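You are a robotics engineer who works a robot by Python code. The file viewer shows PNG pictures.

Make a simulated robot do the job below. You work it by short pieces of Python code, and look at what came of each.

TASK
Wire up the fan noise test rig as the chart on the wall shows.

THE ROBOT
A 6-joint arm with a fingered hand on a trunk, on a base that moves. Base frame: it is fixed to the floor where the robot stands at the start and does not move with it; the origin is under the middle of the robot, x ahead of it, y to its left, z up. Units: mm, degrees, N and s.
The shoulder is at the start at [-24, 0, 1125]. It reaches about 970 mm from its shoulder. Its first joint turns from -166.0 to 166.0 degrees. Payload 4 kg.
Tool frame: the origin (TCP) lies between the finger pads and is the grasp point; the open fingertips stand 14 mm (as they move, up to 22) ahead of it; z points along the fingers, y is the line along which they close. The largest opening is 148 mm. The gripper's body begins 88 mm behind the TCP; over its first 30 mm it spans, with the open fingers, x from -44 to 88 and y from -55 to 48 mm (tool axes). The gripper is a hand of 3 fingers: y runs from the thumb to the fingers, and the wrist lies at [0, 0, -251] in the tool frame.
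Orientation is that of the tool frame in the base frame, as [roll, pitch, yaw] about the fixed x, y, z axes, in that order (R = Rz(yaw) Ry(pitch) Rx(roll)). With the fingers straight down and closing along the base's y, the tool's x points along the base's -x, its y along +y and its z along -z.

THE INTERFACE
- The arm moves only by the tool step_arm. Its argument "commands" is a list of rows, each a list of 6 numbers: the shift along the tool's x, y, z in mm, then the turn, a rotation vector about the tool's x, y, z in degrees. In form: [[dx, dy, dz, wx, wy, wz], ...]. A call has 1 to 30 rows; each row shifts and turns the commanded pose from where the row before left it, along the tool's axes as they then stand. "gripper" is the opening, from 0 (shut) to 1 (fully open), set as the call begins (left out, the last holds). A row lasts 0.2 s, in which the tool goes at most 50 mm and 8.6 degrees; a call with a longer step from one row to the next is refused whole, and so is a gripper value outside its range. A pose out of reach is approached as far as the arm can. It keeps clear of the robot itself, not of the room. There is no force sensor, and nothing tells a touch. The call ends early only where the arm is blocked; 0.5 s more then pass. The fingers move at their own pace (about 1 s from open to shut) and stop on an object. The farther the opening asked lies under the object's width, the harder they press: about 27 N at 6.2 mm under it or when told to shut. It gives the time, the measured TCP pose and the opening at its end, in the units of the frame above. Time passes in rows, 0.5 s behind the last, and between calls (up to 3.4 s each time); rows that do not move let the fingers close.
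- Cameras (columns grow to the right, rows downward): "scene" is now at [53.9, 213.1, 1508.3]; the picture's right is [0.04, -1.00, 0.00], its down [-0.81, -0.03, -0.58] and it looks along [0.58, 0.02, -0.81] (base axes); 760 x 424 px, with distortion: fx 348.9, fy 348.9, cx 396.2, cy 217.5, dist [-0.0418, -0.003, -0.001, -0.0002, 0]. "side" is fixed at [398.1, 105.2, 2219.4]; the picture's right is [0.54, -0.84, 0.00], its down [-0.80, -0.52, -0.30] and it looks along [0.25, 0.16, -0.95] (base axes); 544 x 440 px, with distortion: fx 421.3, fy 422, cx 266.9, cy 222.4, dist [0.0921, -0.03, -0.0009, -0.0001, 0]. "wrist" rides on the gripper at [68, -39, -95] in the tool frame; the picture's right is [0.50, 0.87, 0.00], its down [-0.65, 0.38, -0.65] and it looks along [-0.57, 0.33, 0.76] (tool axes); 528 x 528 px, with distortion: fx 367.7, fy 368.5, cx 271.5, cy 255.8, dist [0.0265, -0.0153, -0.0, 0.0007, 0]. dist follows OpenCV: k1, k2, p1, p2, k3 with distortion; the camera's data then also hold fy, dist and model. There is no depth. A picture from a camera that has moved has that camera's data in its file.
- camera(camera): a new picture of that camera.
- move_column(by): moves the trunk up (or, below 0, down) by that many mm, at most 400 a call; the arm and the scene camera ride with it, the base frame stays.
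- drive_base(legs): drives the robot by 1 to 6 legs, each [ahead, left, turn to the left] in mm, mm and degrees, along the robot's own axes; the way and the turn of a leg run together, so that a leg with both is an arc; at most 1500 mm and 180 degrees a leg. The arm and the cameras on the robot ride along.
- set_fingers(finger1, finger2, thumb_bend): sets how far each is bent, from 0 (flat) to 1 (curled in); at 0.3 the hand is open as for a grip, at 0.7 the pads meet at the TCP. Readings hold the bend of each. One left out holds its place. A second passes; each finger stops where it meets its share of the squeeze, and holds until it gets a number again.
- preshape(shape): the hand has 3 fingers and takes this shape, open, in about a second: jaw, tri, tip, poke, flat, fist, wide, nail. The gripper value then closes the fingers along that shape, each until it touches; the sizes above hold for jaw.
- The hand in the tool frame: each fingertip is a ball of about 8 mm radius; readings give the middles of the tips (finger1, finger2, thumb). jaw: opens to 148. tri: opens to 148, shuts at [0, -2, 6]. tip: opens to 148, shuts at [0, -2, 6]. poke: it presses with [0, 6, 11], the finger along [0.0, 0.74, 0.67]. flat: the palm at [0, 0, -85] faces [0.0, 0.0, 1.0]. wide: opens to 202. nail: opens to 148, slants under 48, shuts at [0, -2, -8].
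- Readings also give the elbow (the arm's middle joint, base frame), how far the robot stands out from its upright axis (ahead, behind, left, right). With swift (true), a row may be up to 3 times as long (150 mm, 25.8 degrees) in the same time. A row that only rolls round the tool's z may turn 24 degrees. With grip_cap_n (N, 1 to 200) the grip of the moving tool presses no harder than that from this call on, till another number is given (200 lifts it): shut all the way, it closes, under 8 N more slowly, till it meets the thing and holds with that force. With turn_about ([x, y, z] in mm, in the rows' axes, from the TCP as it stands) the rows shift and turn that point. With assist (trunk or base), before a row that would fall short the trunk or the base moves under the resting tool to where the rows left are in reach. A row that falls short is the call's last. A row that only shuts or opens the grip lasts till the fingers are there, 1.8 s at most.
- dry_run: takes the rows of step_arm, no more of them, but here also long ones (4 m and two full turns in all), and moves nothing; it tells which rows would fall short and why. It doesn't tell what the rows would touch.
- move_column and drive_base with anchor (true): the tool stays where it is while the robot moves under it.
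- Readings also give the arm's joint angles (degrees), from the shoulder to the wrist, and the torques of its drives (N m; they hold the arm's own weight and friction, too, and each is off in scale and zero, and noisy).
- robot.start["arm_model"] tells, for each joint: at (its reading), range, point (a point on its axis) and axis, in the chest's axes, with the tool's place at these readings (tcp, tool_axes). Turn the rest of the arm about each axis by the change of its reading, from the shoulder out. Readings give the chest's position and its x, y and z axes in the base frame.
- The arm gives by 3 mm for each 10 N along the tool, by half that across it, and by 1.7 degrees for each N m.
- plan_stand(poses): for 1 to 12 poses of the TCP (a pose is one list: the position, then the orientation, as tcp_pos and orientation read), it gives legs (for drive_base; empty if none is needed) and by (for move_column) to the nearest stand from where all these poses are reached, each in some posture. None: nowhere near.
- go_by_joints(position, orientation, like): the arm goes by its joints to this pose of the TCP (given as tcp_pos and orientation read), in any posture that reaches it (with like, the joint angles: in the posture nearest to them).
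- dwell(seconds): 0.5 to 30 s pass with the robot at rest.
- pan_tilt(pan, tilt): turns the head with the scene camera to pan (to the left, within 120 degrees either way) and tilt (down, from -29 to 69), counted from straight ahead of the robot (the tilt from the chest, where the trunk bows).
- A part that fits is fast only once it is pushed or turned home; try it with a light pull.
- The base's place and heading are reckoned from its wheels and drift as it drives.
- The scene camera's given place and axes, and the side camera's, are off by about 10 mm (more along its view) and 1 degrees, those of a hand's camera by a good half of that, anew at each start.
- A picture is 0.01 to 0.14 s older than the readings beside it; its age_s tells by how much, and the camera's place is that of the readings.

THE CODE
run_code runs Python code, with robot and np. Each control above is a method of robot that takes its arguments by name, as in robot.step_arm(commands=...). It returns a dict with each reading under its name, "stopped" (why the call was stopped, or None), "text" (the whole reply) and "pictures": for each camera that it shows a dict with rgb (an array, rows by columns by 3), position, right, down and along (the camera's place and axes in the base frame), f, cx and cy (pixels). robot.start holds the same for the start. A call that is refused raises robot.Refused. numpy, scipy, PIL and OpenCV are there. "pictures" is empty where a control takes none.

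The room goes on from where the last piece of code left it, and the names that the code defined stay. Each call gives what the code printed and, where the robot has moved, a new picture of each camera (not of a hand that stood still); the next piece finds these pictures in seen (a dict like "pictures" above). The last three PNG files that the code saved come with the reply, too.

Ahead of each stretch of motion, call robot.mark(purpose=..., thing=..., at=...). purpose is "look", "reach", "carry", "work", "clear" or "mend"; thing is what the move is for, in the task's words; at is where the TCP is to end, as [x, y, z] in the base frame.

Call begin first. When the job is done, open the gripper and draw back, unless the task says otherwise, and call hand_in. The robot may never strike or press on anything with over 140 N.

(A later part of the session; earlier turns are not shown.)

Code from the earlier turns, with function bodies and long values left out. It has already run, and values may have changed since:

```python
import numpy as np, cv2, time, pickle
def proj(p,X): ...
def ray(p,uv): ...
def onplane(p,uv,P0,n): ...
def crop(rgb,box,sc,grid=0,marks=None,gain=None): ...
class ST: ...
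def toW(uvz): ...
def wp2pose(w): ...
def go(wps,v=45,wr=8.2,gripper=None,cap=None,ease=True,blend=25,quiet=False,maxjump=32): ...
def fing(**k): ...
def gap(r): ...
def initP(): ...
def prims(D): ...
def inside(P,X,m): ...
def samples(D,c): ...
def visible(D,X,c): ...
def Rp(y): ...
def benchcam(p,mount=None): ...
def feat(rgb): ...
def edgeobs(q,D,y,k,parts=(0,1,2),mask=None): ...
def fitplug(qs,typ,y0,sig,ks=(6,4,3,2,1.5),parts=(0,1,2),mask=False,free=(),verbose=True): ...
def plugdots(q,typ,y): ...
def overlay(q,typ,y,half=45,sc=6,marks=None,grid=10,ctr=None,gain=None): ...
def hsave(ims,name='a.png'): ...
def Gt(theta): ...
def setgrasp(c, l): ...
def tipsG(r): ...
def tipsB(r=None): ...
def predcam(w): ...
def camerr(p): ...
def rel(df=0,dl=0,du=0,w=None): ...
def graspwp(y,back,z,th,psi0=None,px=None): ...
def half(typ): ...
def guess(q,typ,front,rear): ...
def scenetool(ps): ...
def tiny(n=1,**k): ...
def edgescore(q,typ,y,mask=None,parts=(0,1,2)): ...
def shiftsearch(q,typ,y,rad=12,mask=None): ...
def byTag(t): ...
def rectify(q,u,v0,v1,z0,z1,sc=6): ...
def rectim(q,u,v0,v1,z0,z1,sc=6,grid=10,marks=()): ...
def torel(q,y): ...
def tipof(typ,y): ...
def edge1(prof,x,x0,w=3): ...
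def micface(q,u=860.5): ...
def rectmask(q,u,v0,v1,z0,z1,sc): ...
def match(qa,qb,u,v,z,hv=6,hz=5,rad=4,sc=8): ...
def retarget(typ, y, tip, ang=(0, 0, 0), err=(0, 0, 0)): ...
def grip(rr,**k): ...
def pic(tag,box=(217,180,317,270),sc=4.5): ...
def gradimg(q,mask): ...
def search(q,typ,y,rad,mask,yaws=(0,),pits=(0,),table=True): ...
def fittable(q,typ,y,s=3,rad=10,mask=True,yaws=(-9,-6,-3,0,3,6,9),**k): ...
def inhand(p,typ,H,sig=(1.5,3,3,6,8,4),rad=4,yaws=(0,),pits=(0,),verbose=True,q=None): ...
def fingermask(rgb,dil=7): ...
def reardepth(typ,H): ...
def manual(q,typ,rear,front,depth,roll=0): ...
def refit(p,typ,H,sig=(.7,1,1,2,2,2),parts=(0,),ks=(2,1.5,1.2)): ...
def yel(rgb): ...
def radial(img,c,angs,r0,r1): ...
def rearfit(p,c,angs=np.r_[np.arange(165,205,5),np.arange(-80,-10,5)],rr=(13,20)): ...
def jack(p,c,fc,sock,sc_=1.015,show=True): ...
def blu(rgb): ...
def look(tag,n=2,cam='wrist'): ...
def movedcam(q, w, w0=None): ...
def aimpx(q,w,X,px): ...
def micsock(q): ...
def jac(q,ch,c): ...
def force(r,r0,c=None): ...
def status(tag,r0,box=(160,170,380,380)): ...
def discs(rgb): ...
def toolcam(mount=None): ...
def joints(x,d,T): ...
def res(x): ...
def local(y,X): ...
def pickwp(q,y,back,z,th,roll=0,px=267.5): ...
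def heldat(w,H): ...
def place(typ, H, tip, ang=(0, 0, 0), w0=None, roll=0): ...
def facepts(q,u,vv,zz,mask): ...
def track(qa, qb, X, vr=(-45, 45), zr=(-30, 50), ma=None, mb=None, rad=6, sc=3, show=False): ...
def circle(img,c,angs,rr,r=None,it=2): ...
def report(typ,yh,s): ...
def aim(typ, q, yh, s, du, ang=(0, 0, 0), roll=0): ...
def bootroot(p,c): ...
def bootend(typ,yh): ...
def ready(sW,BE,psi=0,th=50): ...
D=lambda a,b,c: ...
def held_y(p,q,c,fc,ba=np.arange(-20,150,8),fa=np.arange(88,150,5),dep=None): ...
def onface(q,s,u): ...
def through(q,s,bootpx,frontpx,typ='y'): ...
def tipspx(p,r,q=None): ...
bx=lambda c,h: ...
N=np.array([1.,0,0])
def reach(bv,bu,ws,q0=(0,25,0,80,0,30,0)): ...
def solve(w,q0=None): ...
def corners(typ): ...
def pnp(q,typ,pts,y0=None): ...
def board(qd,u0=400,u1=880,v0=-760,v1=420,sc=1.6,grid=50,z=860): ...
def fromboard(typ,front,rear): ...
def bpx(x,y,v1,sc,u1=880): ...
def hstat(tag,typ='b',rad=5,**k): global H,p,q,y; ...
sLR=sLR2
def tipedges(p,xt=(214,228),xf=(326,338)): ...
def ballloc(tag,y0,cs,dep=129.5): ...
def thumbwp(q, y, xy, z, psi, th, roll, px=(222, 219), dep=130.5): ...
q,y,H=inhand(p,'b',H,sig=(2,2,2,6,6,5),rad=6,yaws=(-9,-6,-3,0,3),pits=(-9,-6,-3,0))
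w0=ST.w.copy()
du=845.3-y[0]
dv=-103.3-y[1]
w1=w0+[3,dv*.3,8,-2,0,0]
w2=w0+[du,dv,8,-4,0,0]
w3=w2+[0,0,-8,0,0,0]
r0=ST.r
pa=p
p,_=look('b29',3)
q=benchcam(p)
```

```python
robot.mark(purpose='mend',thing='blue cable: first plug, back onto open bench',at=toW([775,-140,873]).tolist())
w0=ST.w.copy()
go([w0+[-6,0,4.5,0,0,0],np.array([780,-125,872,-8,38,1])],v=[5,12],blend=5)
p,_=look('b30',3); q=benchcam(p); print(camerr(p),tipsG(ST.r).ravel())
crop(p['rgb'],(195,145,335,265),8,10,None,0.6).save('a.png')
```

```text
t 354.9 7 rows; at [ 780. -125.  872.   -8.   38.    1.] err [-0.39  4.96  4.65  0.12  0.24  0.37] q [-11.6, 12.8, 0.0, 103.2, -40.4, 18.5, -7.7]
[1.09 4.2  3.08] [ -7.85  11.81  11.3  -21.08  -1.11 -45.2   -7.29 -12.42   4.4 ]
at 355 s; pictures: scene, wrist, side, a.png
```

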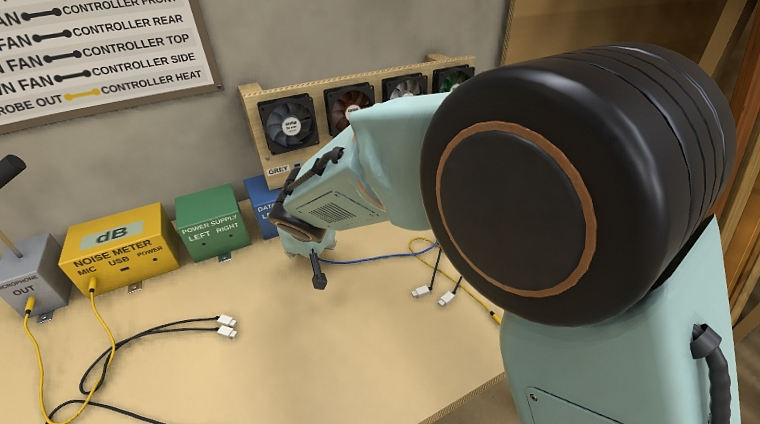

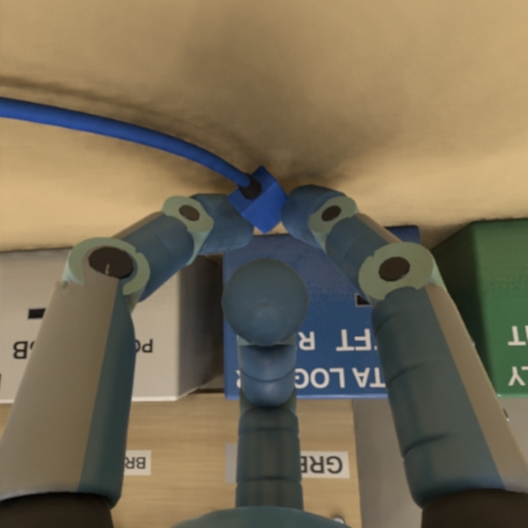

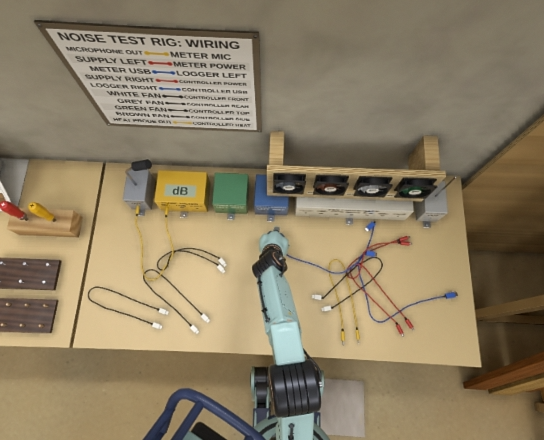

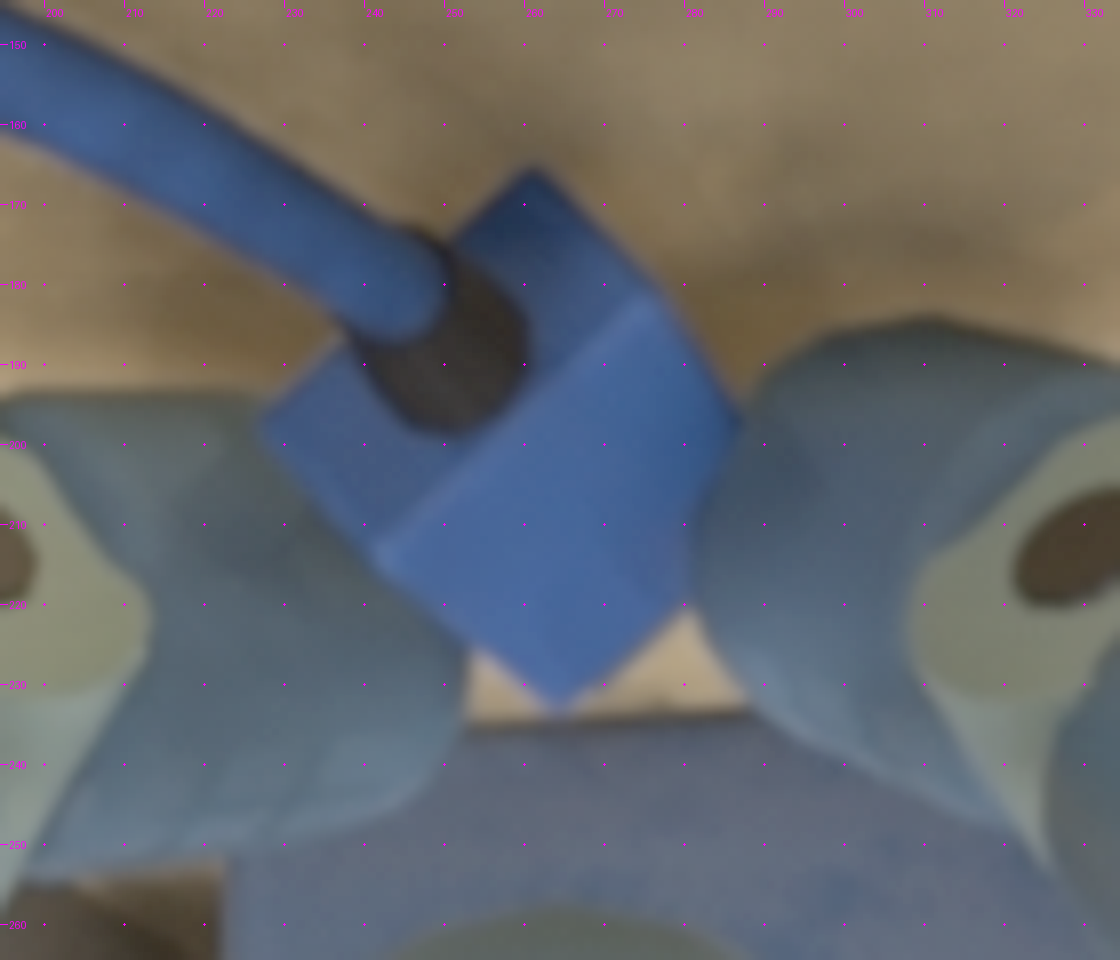

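```python
go([[722,-122,871.5,-8,35,1],[792,-131,871.5,-8,34,1]],v=20,blend=8)
fing(finger1=0.60)
go([ST.w+[-4,-5,14,6,0,2]],v=10)
p,_=look('b31',3); q=benchcam(p); print(camerr(p),tipsG(ST.r).ravel())
crop(p['rgb'],(195,115,345,255),7,10,None,0.6).save('a.png')
```

```text
t 356.9 8 rows; at [ 792.  -131.   871.5   -8.    34.     1. ] err [-5.03  3.52  5.89  0.03 -0.14  0.13] q [-10.2, 15.0, 0.0, 97.4, -25.3, 24.1, -23.5]
bend [0.61, 1.0, 0.35] tips [-13.79  16.51  10.   -21.08  -1.11 -45.2   -8.26 -12.9    5.9 ] gap 14.2 
t 359.6 4 rows; at [ 788.  -136.   885.5   -2.    34.     3. ] err [ 0.08  3.37  1.3  -0.03 -0.1   0.07] q [-6.9, 13.3, 0.0, 98.0, -7.2, 22.4, -46.4]
[0.31 3.31 0.82] [-13.07  22.56   6.4  -21.08  -1.11 -45.2   -7.86 -13.01   4.4 ]
at 360 s; pictures: scene, wrist, side, a.png
```

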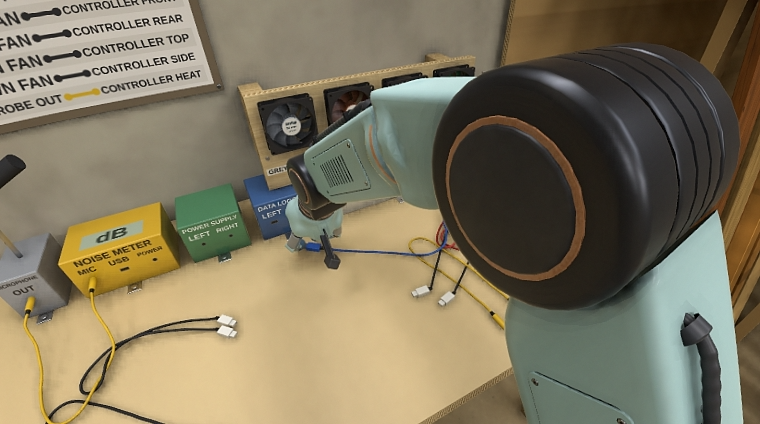

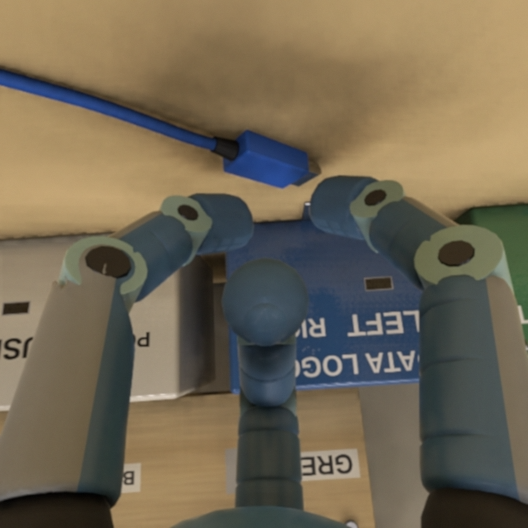

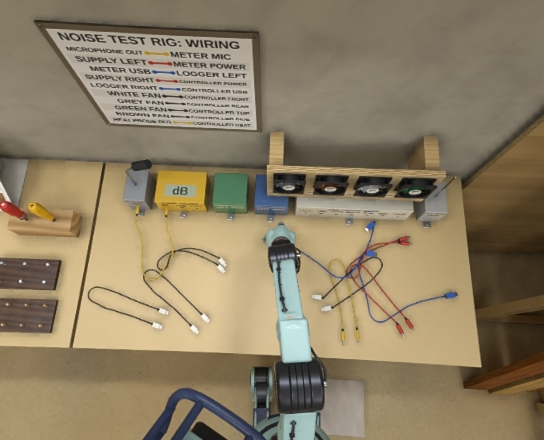

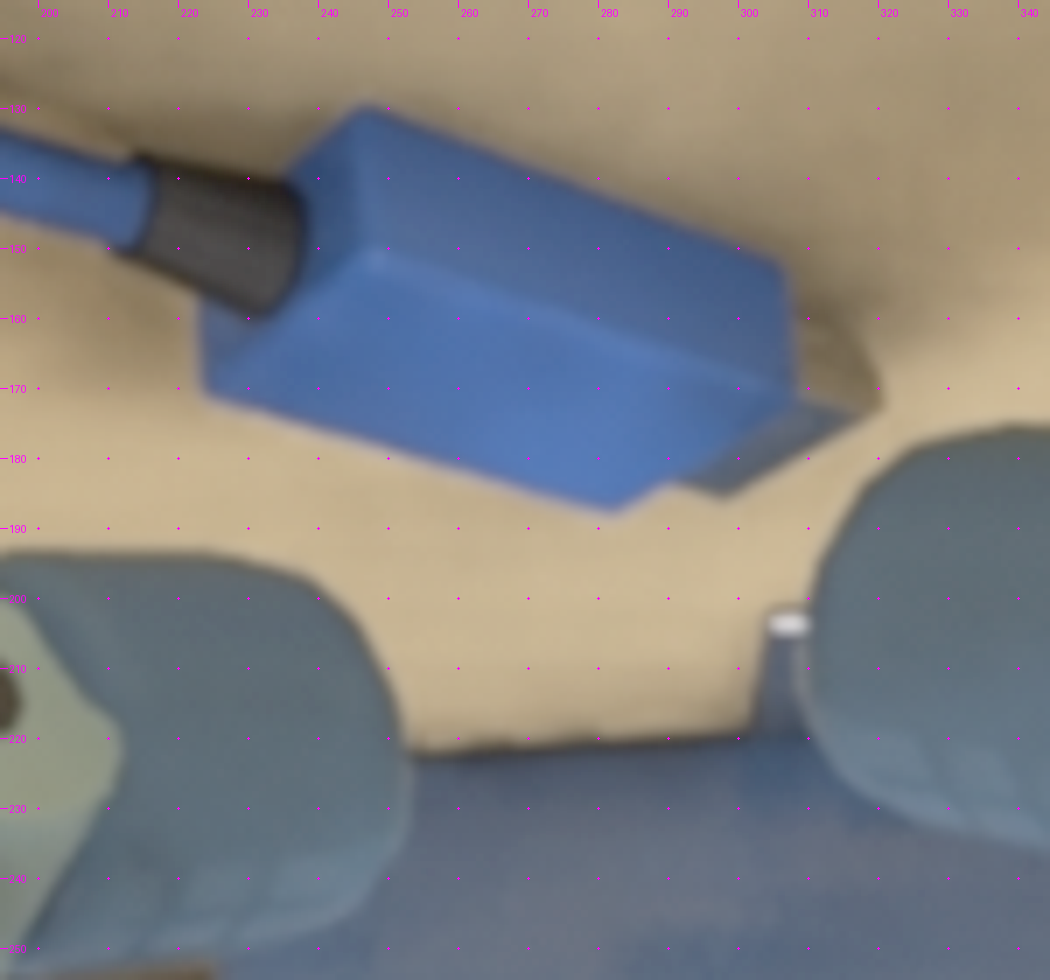

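```python
y0=guess(q,'b',(295,174),(236,152)); y=fittable(q,'b',y0,rad=10)
wg=graspwp(y,16,868.8,34); wg[5]=6; wh=rel(-4,0,13,wg)
robot.mark(purpose='mend',thing='blue cable: first plug, picked again',at=wp2pose(wg)[0].tolist())
fing(finger1=0.628)
go([wh],v=20,wr=7,cap=10)
p,_=look('b32',3); q=benchcam(p); print(camerr(p),tipsG(ST.r).ravel())
y=fittable(q,'b',y,rad=14); overlay(q,'b',y,(70,55),7,gain=.7,ctr=(272,200)).save('a.png')
e0=tipedges(p,xf=(320,332)); print(e0)
```

```text
fit b [ 792.73 -120.87  861.36   50.33    0.05   -0.35] +- [0.55 0.19 0.3  0.64 0.35 0.68] n [153] med 0.26 
bend [0.62, 1.0, 0.67] tips [-12.61  20.56   5.9  -21.08  -1.11 -45.2   -7.86 -13.01   4.4 ] gap 17.9 
t 362.5 9 rows; at [ 779.96 -136.27  881.8    50.33   34.      6.  ] err [-0.82  3.62  0.84  0.09 -0.07 -0.05] q [6.2, 22.2, 0.0, 83.7, 41.4, 54.3, -138.6]
[-0.7   4.64  1.59] [-12.61  20.56   5.9  -21.08  -1.11 -45.2   -7.86 -13.01   4.4 ]
fit b [ 792.22 -119.39  860.85   50.62   -0.62    0.11] +- [0.79 1.03 0.61 0.62 0.58 0.83] n [96] med 0.21 
[194.75 184.93]
at 363 s; pictures: scene, wrist, side, a.png
```

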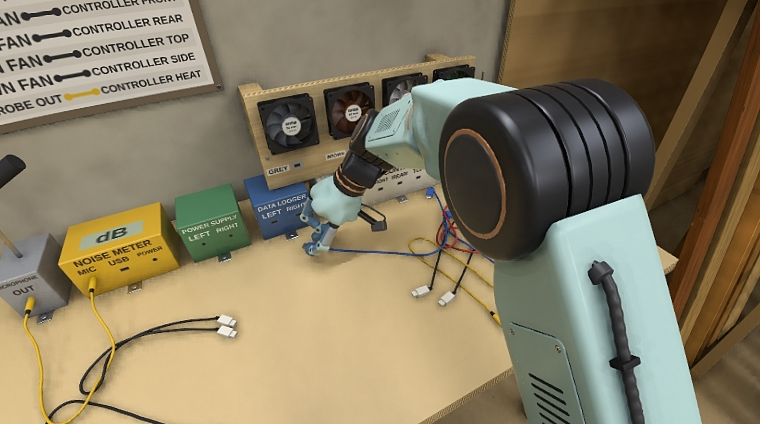

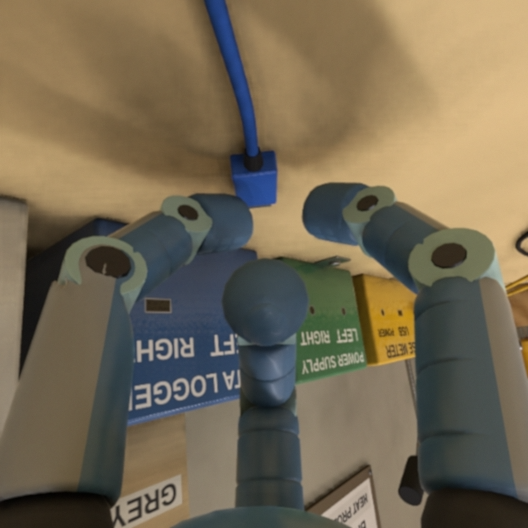

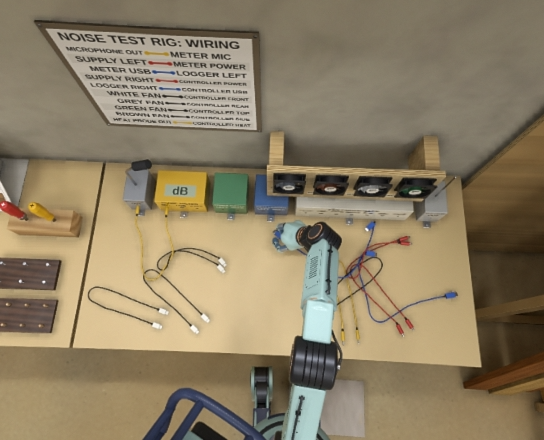

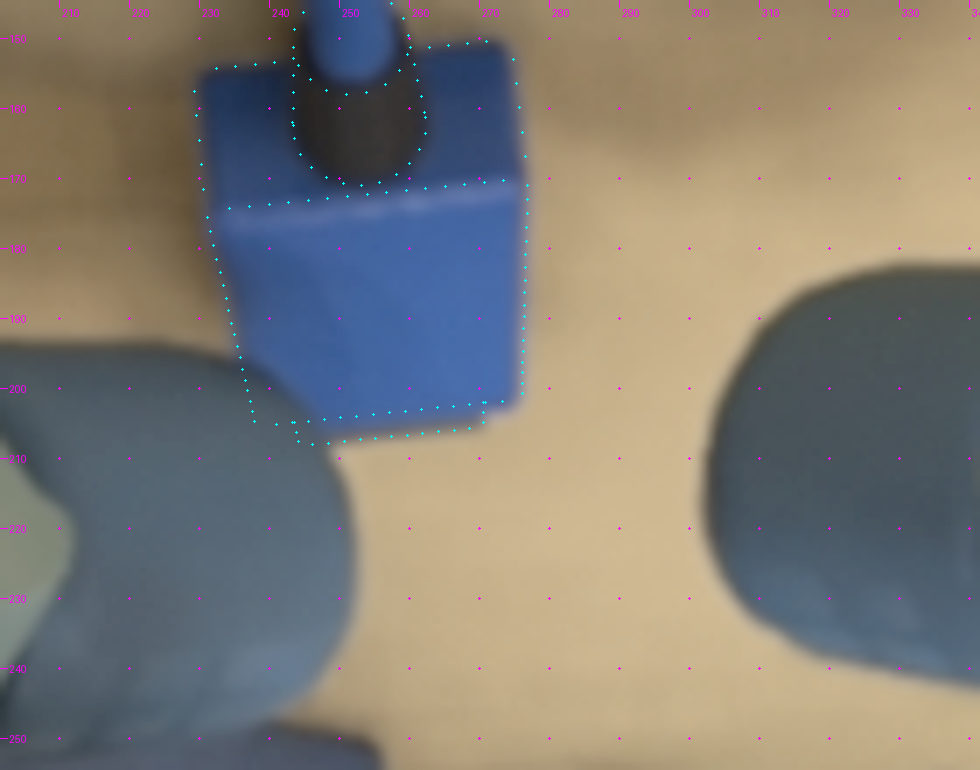

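```python
def ballpos(q,px,dep=129.5):
    d=ray(q,[px])[0]; return q['position']+d*dep/(d@q['along'])
def landwp(q,y,xyz,psi,th,roll,px):
    T=y[:3]+Rp(np.r_[0,0,0,y[3],0,0])@np.array(xyz,float); w=np.r_[T,psi,th,roll]
    for _ in range(2): w[:3]+=T-ballpos(movedcam(q,w),px)
    return w
TPX=(225.2,222.3)
wg=landwp(q,y,(-18,-18.2,3.5),y[3],34,6,TPX); print(wg)
r0=ST.r
go([rel(-1,0,8,wg),wg],v=[9,4],blend=8)
p,_=look('b33',3); q=benchcam(p); print('F',force(ST.r,r0)[0],'tip deflection px',tipedges(p,xf=(320,332))-e0)
y=fitplug(q,'b',y,[2,2,2,4,.5,.5],mask=True,ks=(4,3,2,1.5)); 
for px in (TPX,(329.3,211.5)): print(Rp(y).T@(ballpos(q,px)-y[:3]))
overlay(q,'b',y,(70,45),7,gain=.7,ctr=(275,210)).save('a.png')
```

```text
[ 786.22 -138.45  866.95   50.62   34.      6.  ]
t 364.0 5 rows; at [ 786.22 -138.45  866.95   50.62   34.      6.  ] err [-1.36  2.86  2.39  0.36 -0.01  0.03] q [6.5, 24.3, 0.0, 82.6, 42.0, 54.1, -140.0]
F [-0.17 -0.93 -1.73] tip deflection px [0.96 1.07]
fit b [ 792.04 -120.62  861.41   50.49   -0.42    0.06] +- [0.76 0.94 0.45 0.43 0.38 0.47] n [128] med 0.20 
[-18.54 -18.88   3.63]
[-19.76  17.92   4.09]
at 364 s; pictures: scene, wrist, side, a.png
```

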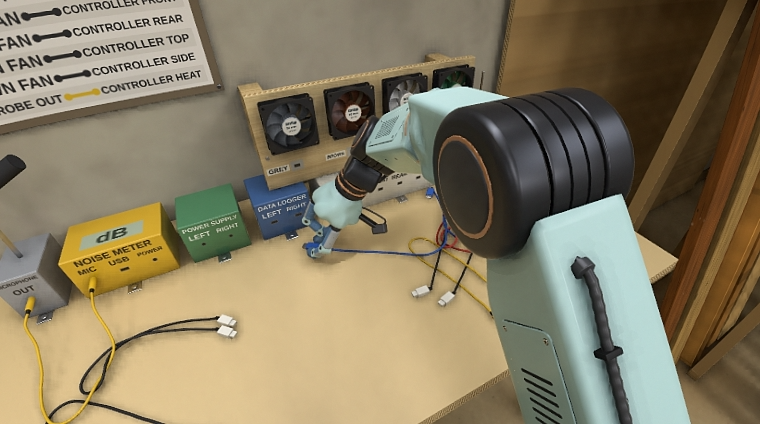

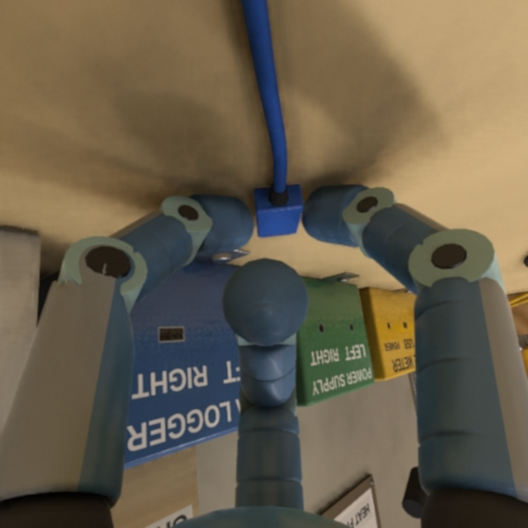

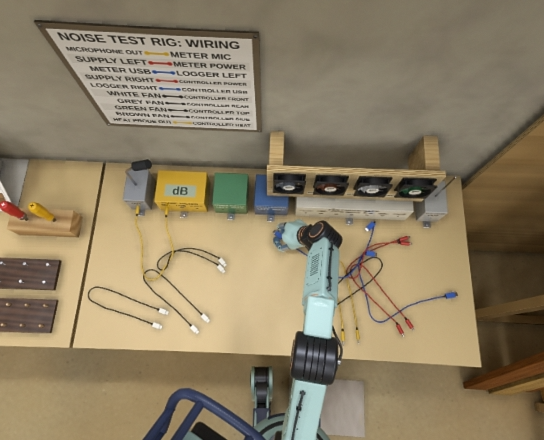

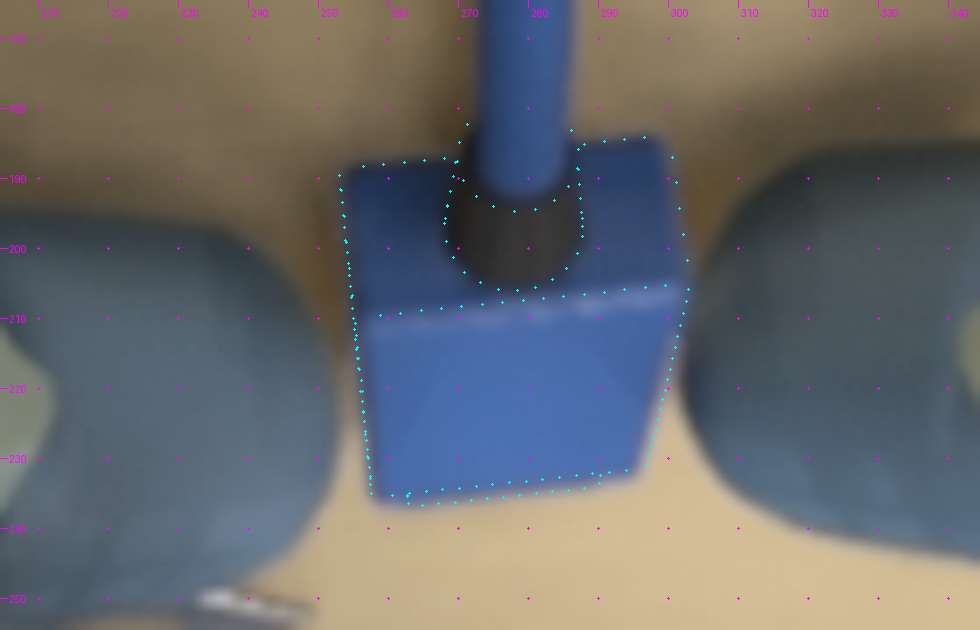

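```python
go([ST.w+[0,0,0.6,0,0,2.2]],v=5,quiet=True)
pa,_=look('b34',3); print('tip deflection px',tipedges(pa,xf=(320,332))-e0)
fing(finger1=0.657)
p,_=look('b35',3)
hsave([crop(x['rgb'],(205,170,345,260),7,10,None,0.6) for x in (pa,p)])
```

```text
tip deflection px [ 1.24 -4.25]
bend [0.64, 1.0, 0.36] tips [ -9.91  14.84   5.5  -21.08  -1.11 -45.2   -7.86 -13.01   4.4 ] gap 12.0
at 366 s; pictures: scene, wrist, side, a.png
```

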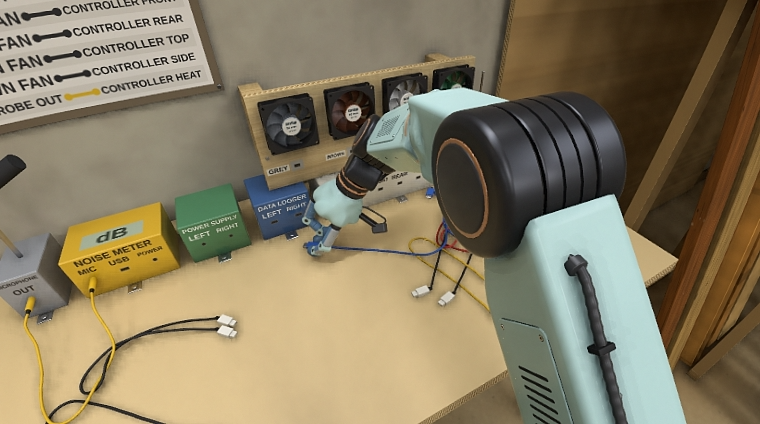

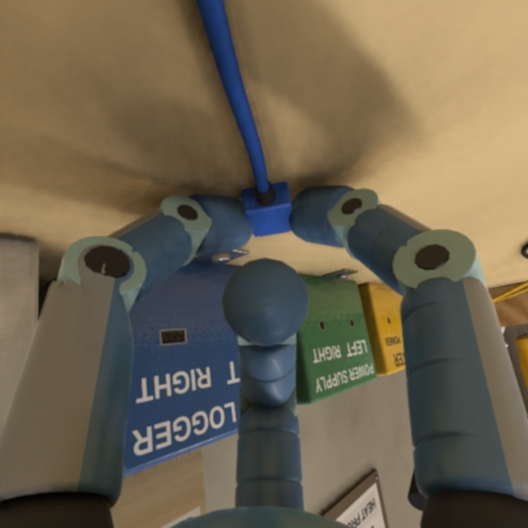

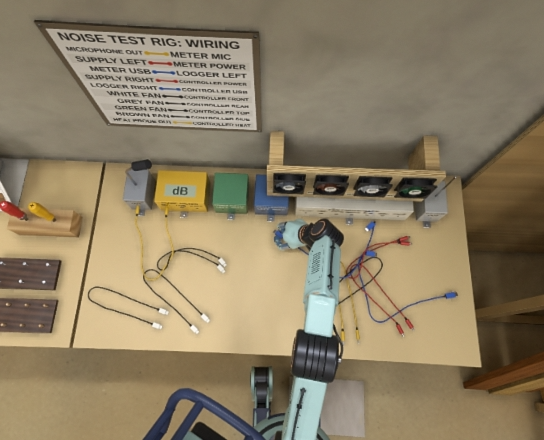

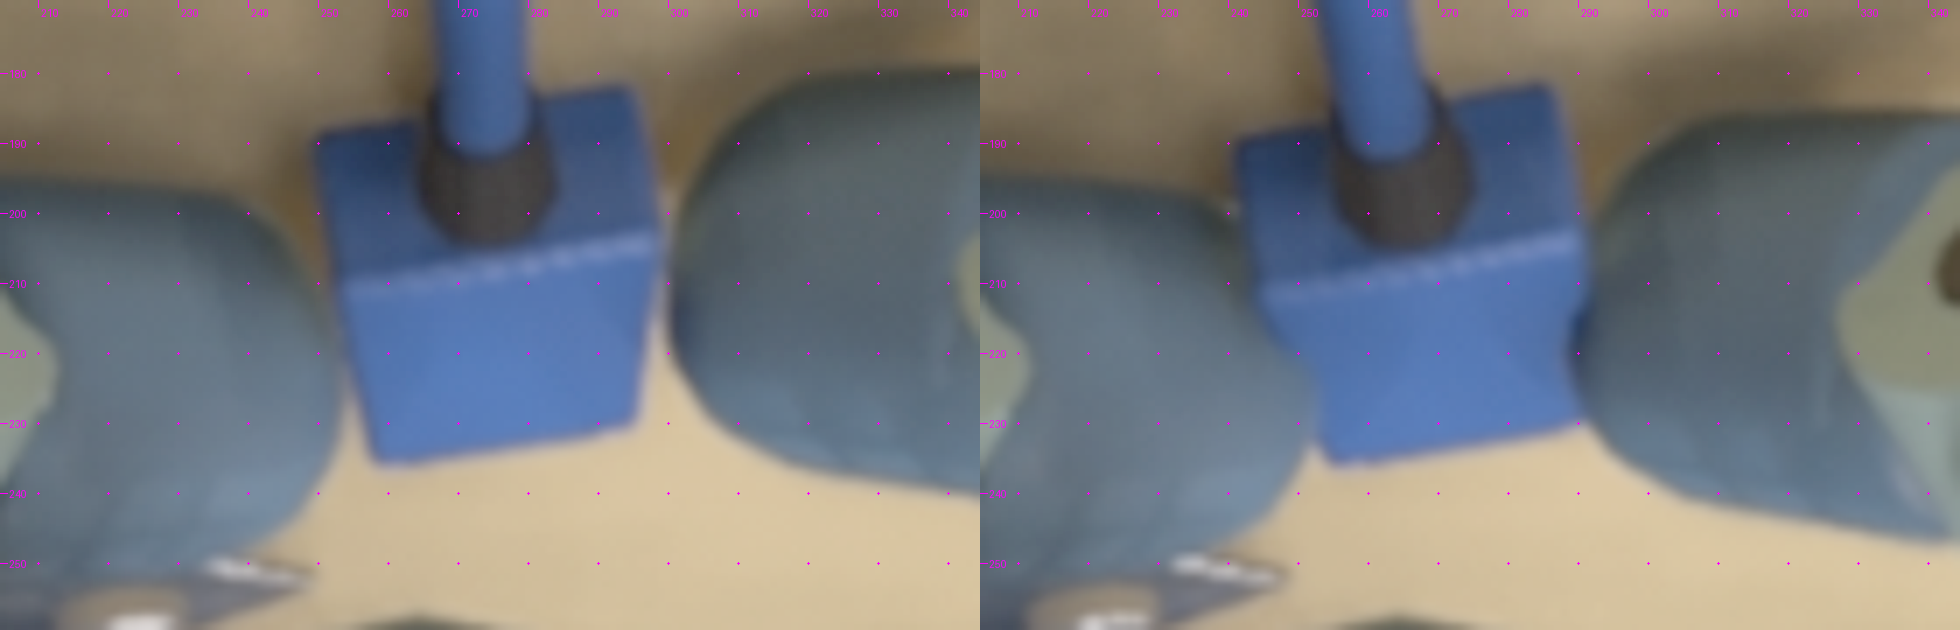

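```python
q=benchcam(p); y=pnp(q,'b',{'Rtl':(244,211),'Rtr':(290.6,203),'Rbl':(240.3,189.6),'Rbr':(286.6,181.2),'Ftl':(254,236.2),'Ftr':(292,230)},y)
y=fitplug(q,'b',y,[1,1,1,1,.5,1],mask=False,ks=(1.2,1.2),parts=(0,)); H=torel(q,y)
wa=aim('b',q,y,sLR,-6,(-0.6,0,0)); print(wa)
robot.mark(purpose='carry',thing='blue plug to LOGGER RIGHT',at=wp2pose(wa)[0].tolist())
w1=ST.w+[1,1,9,-4,0,0]; w2=rel(-12,0,-1,wa)
go([w1,w2,wa],v=[12,25,10],wr=8,blend=12)
p,_=look('b36',3); q,y,H=inhand(p,'b',H,sig=(1,1,1,3,2,3),rad=4,yaws=(-2,0,2,4),pits=(-2,0,2)); print(proj(q,sLR),camerr(p),tipsG(ST.r).ravel())
hsave([overlay(q,'b',y,(45,45),10,gain=.6,ctr=(268,220)),crop(p['rgb'],(223,175,313,265),10,10,None,0.6)])
```

```text
pnp [ 795.02 -120.54  860.71   55.06    0.79   -0.38] rms 0.37
fit b [ 794.57 -120.81  861.11   55.33    1.52   -0.41] +- [0.71 0.82 0.36 0.86 0.52 0.79] n [65] med 0.32 
[ 825.18 -132.89  903.05   -5.3    32.52    8.18]
t 368.3 10 rows; at [ 825.18 -132.89  903.05   -5.3    32.52    8.18] err [-1.5   4.59  0.43  0.26 -0.03  0.02] q [-5.6, 17.7, 0.0, 87.4, 1.8, 29.1, -50.2]
fit b [ 842.16 -127.76  895.73   -0.21   -2.1    -0.09] +- [1.01 0.88 0.49 2.96 2.   2.87] n [4] med 0.15 
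[[271.31 237.39]] [0.34 3.97 0.93] [ -9.85  14.35   5.7  -21.08  -1.11 -45.2   -7.86 -13.01   4.4 ]
at 368 s; pictures: scene, wrist, side, a.png
```

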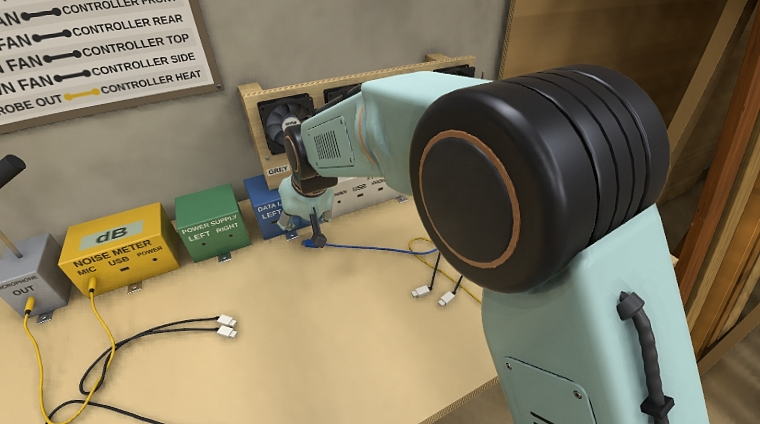

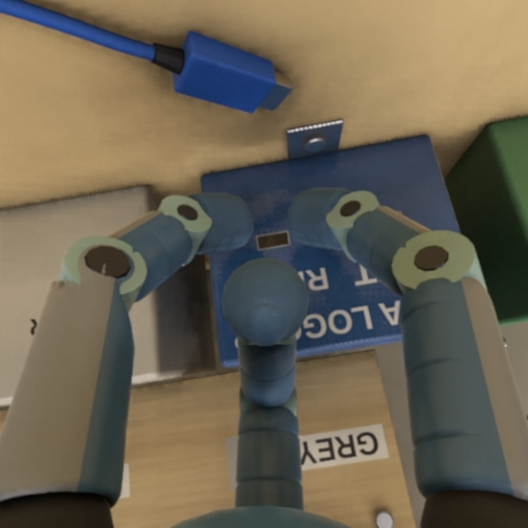

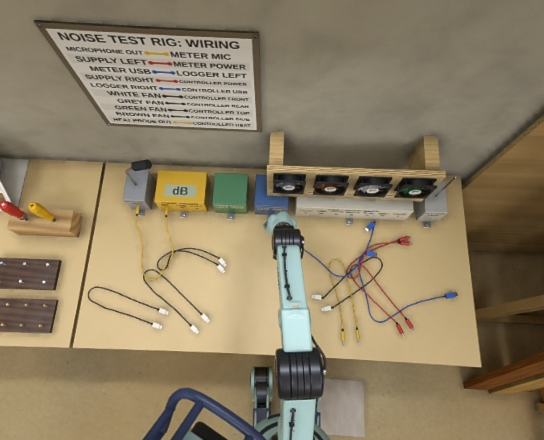

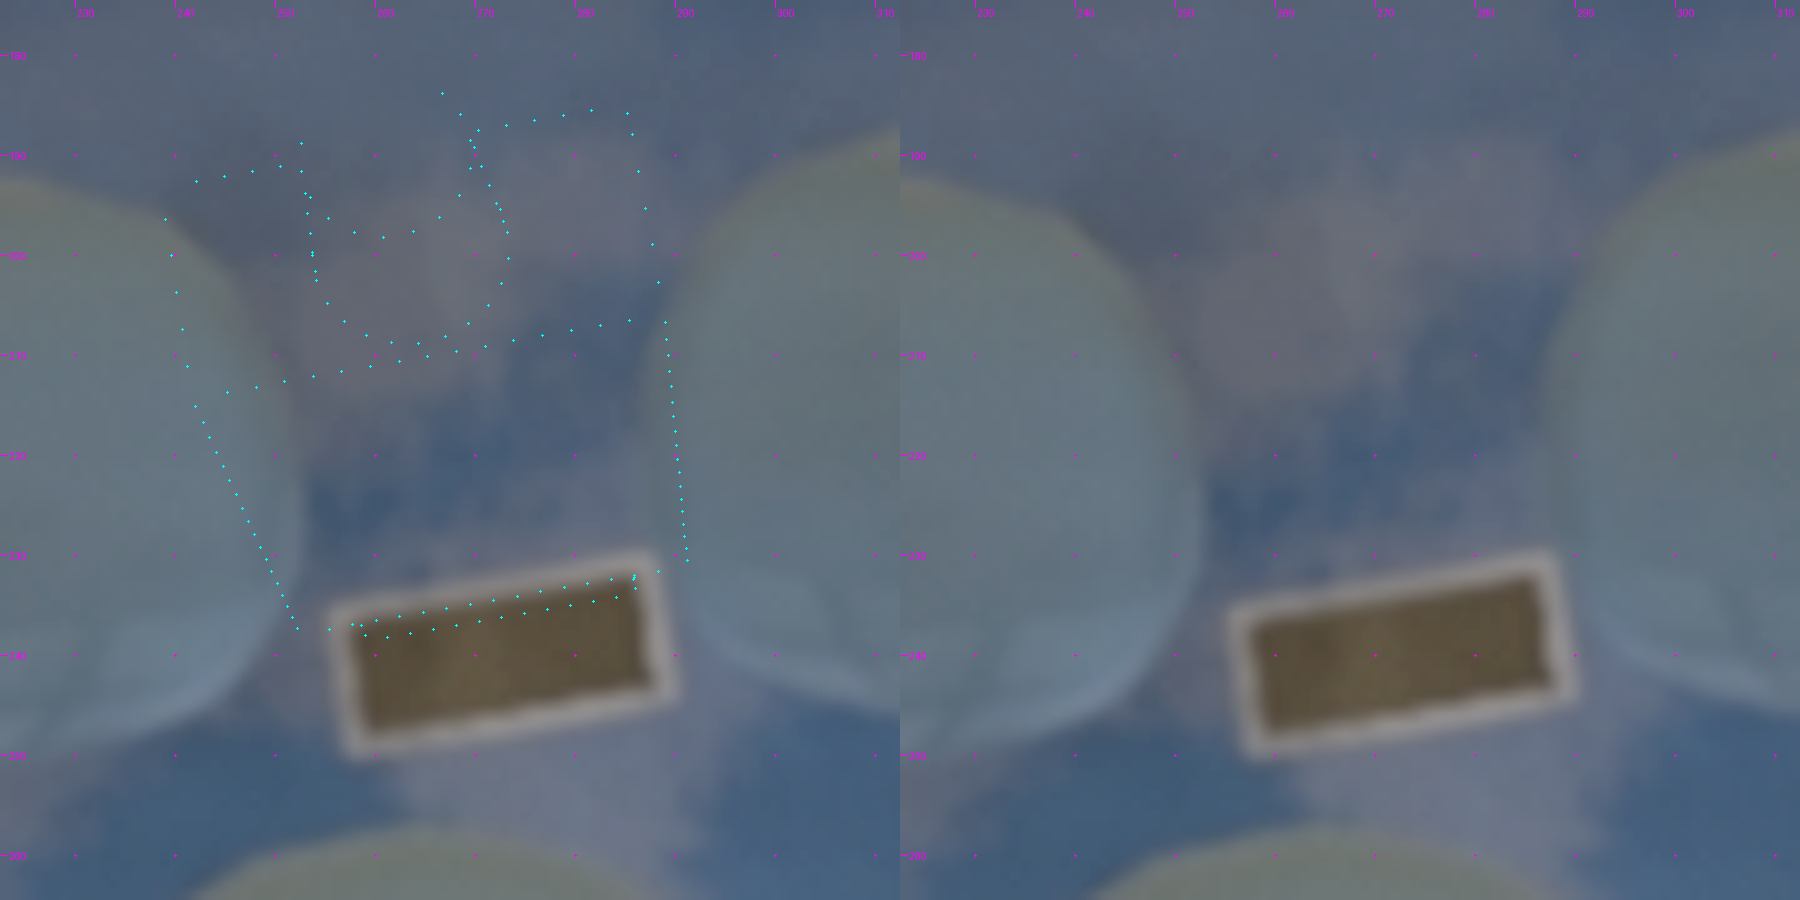

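```python
sLR=onplane(q,[(272.8,240)],sLR,N)[0]; qLR=q; print('socket',sLR)
y0=guess(q,'b',(268,88),(181,62)); y=fittable(q,'b',y0,rad=14)
wh=landwp(q,y,(-22,-18.2,15),y[3],34,8.5,TPX); print(wh)
robot.mark(purpose='mend',thing='blue cable: first plug, picked again',at=wp2pose(wh+[0,0,-11,0,0,0])[0].tolist())
fing(finger1=0.628)
go([[808,-140,897,20,33,8.5],wh],v=20,wr=7.5,cap=10)
p,_=look('b37',3); q=benchcam(p); print(camerr(p),tipsG(ST.r).ravel())
y=fittable(q,'b',y,rad=14); a=overlay(q,'b',y,(70,55),6,gain=.7,ctr=(272,200))
e0=tipedges(p,xf=(320,332)); print(e0)
wg=landwp(q,y,(-18,-18.2,3.7),y[3],34,8.5,TPX); print(wg)
r0=ST.r
go([rel(-1,0,7,wg),wg],v=[9,4],blend=8)
p,_=look('b38',3); q=benchcam(p); print('F',force(ST.r,r0)[0],'tip deflection px',tipedges(p,xf=(320,332))-e0)
y=fitplug(q,'b',y,[2,2,2,4,.5,.5],mask=True,ks=(4,3,2,1.5)); 
for px in (TPX,(329.3,211.5)): print(Rp(y).T@(ballpos(q,px)-y[:3]))
hsave([a,overlay(q,'b',y,(70,55),6,gain=.7,ctr=(272,200))])
```

```text
socket [ 855.8  -128.2   897.34]
fit b [ 804.26 -121.89  862.09   53.69    1.14   -0.43] +- [0.47 0.11 0.4  0.63 0.66 0.81] n [154] med 0.20 
[ 795.89 -144.04  880.9    53.69   34.      8.5 ]
bend [0.62, 1.0, 0.36] tips [-10.32  19.93   5.7  -21.08  -1.11 -45.2   -7.86 -13.01   4.4 ] gap 17.1 
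t 371.7 10 rows; at [ 795.89 -144.04  880.9    53.69   34.      8.5 ] err [-1.63  3.75  0.69  0.17  0.05 -0.11] q [7.6, 27.5, 0.0, 74.8, 40.9, 61.9, -138.8]
[-0.89  4.29  1.13] [-11.51  20.27   5.9  -21.08  -1.11 -45.2   -7.86 -13.01   4.4 ]
fit b [ 802.25 -119.47  861.1    53.29   -0.36    0.4 ] +- [0.69 1.03 0.54 0.47 0.51 0.97] n [130] med 0.30 
[194.15 185.24]
[ 797.18 -138.8   867.96   53.29   34.      8.5 ]
t 372.8 5 rows; at [ 797.18 -138.8   867.96   53.29   34.      8.5 ] err [-0.31  3.7   2.23  0.45 -0.03 -0.05] q [7.0, 28.4, 0.0, 75.2, 41.3, 60.4, -139.2]
F [ 0.07  0.56 -1.27] tip deflection px [ 1.01 -0.26]
fit b [ 802.45 -119.8   860.75   53.65   -0.44    0.44] +- [0.65 0.87 0.42 0.49 0.33 0.46] n [118] med 0.26 
[-15.95 -19.01   3.82]
[-17.    17.75   5.65]
at 373 s; pictures: scene, wrist, side, a.png
```

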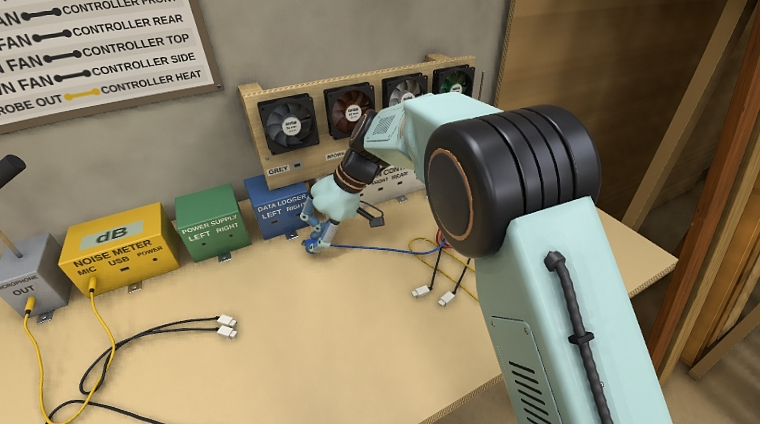

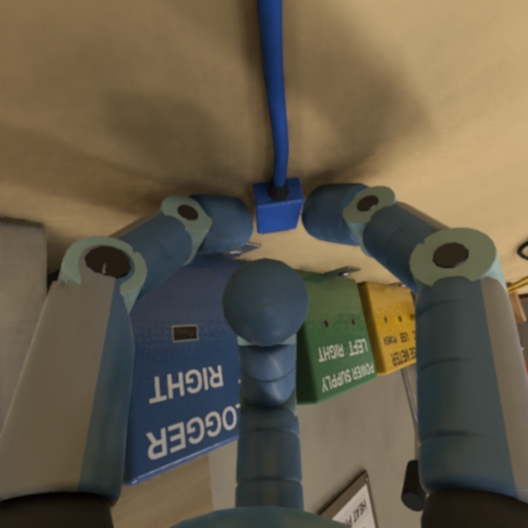

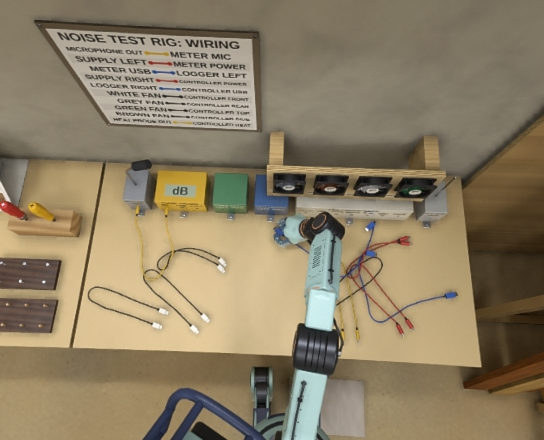

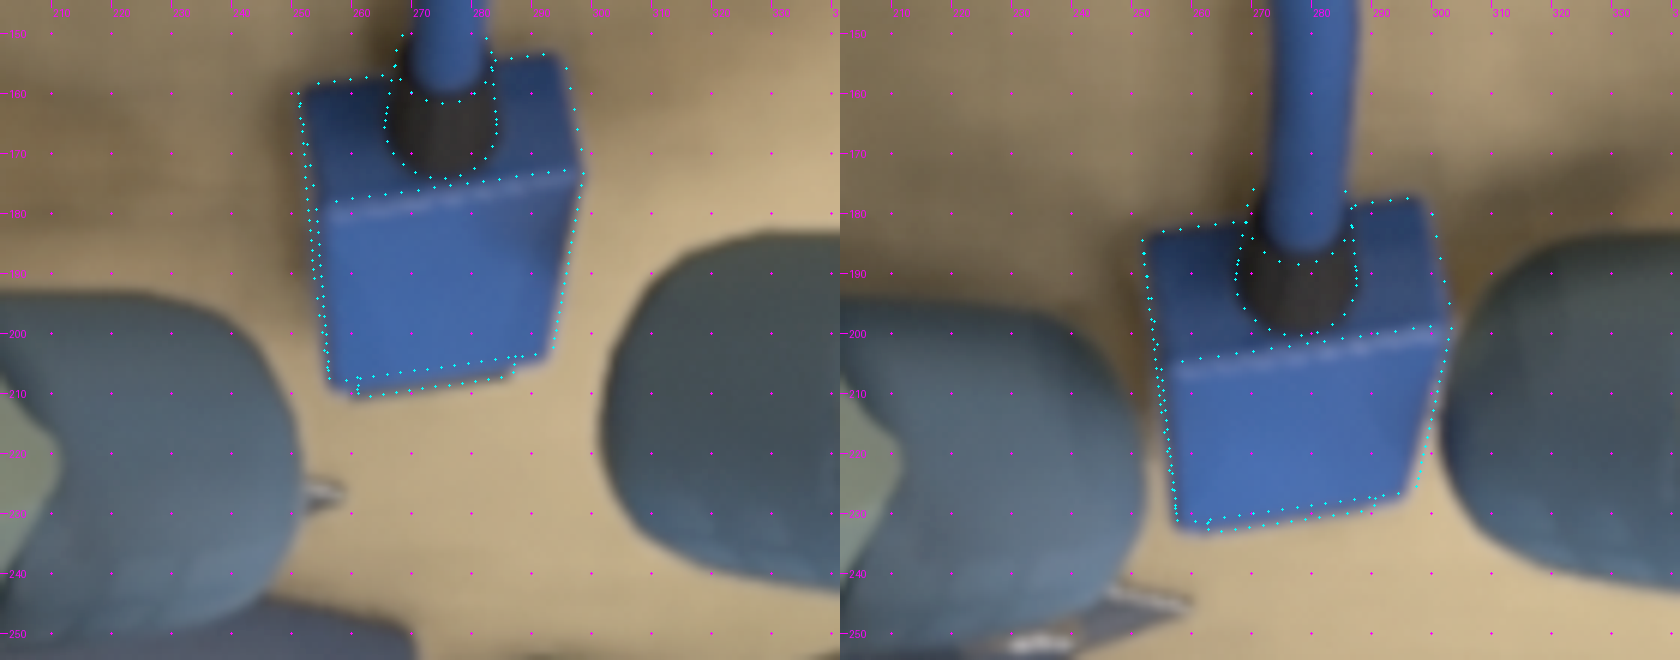

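```python
fing(finger1=0.647)
go([ST.w+[0,0,-0.9,0,0,-2.6]],v=5,quiet=True)
pa,_=look('b39',3); print('tip edges',tipedges(pa,xf=(312,324)))
fing(finger1=0.682)
p,_=look('b40',3)
hsave([crop(x['rgb'],(205,165,345,255),7,10,None,0.6) for x in (pa,p)])
```

```text
bend [0.64, 1.0, 0.36] tips [ -9.98  15.11   6.   -21.08  -1.11 -45.2   -7.86 -13.01   4.4 ] gap 12.3 
tip edges [196.04 190.92]
bend [0.65, 1.0, 0.35] tips [ -7.58  13.27   8.8  -21.08  -1.11 -45.2   -8.34 -14.24   4.  ] gap 11.9
at 376 s; pictures: scene, wrist, side, a.png
```

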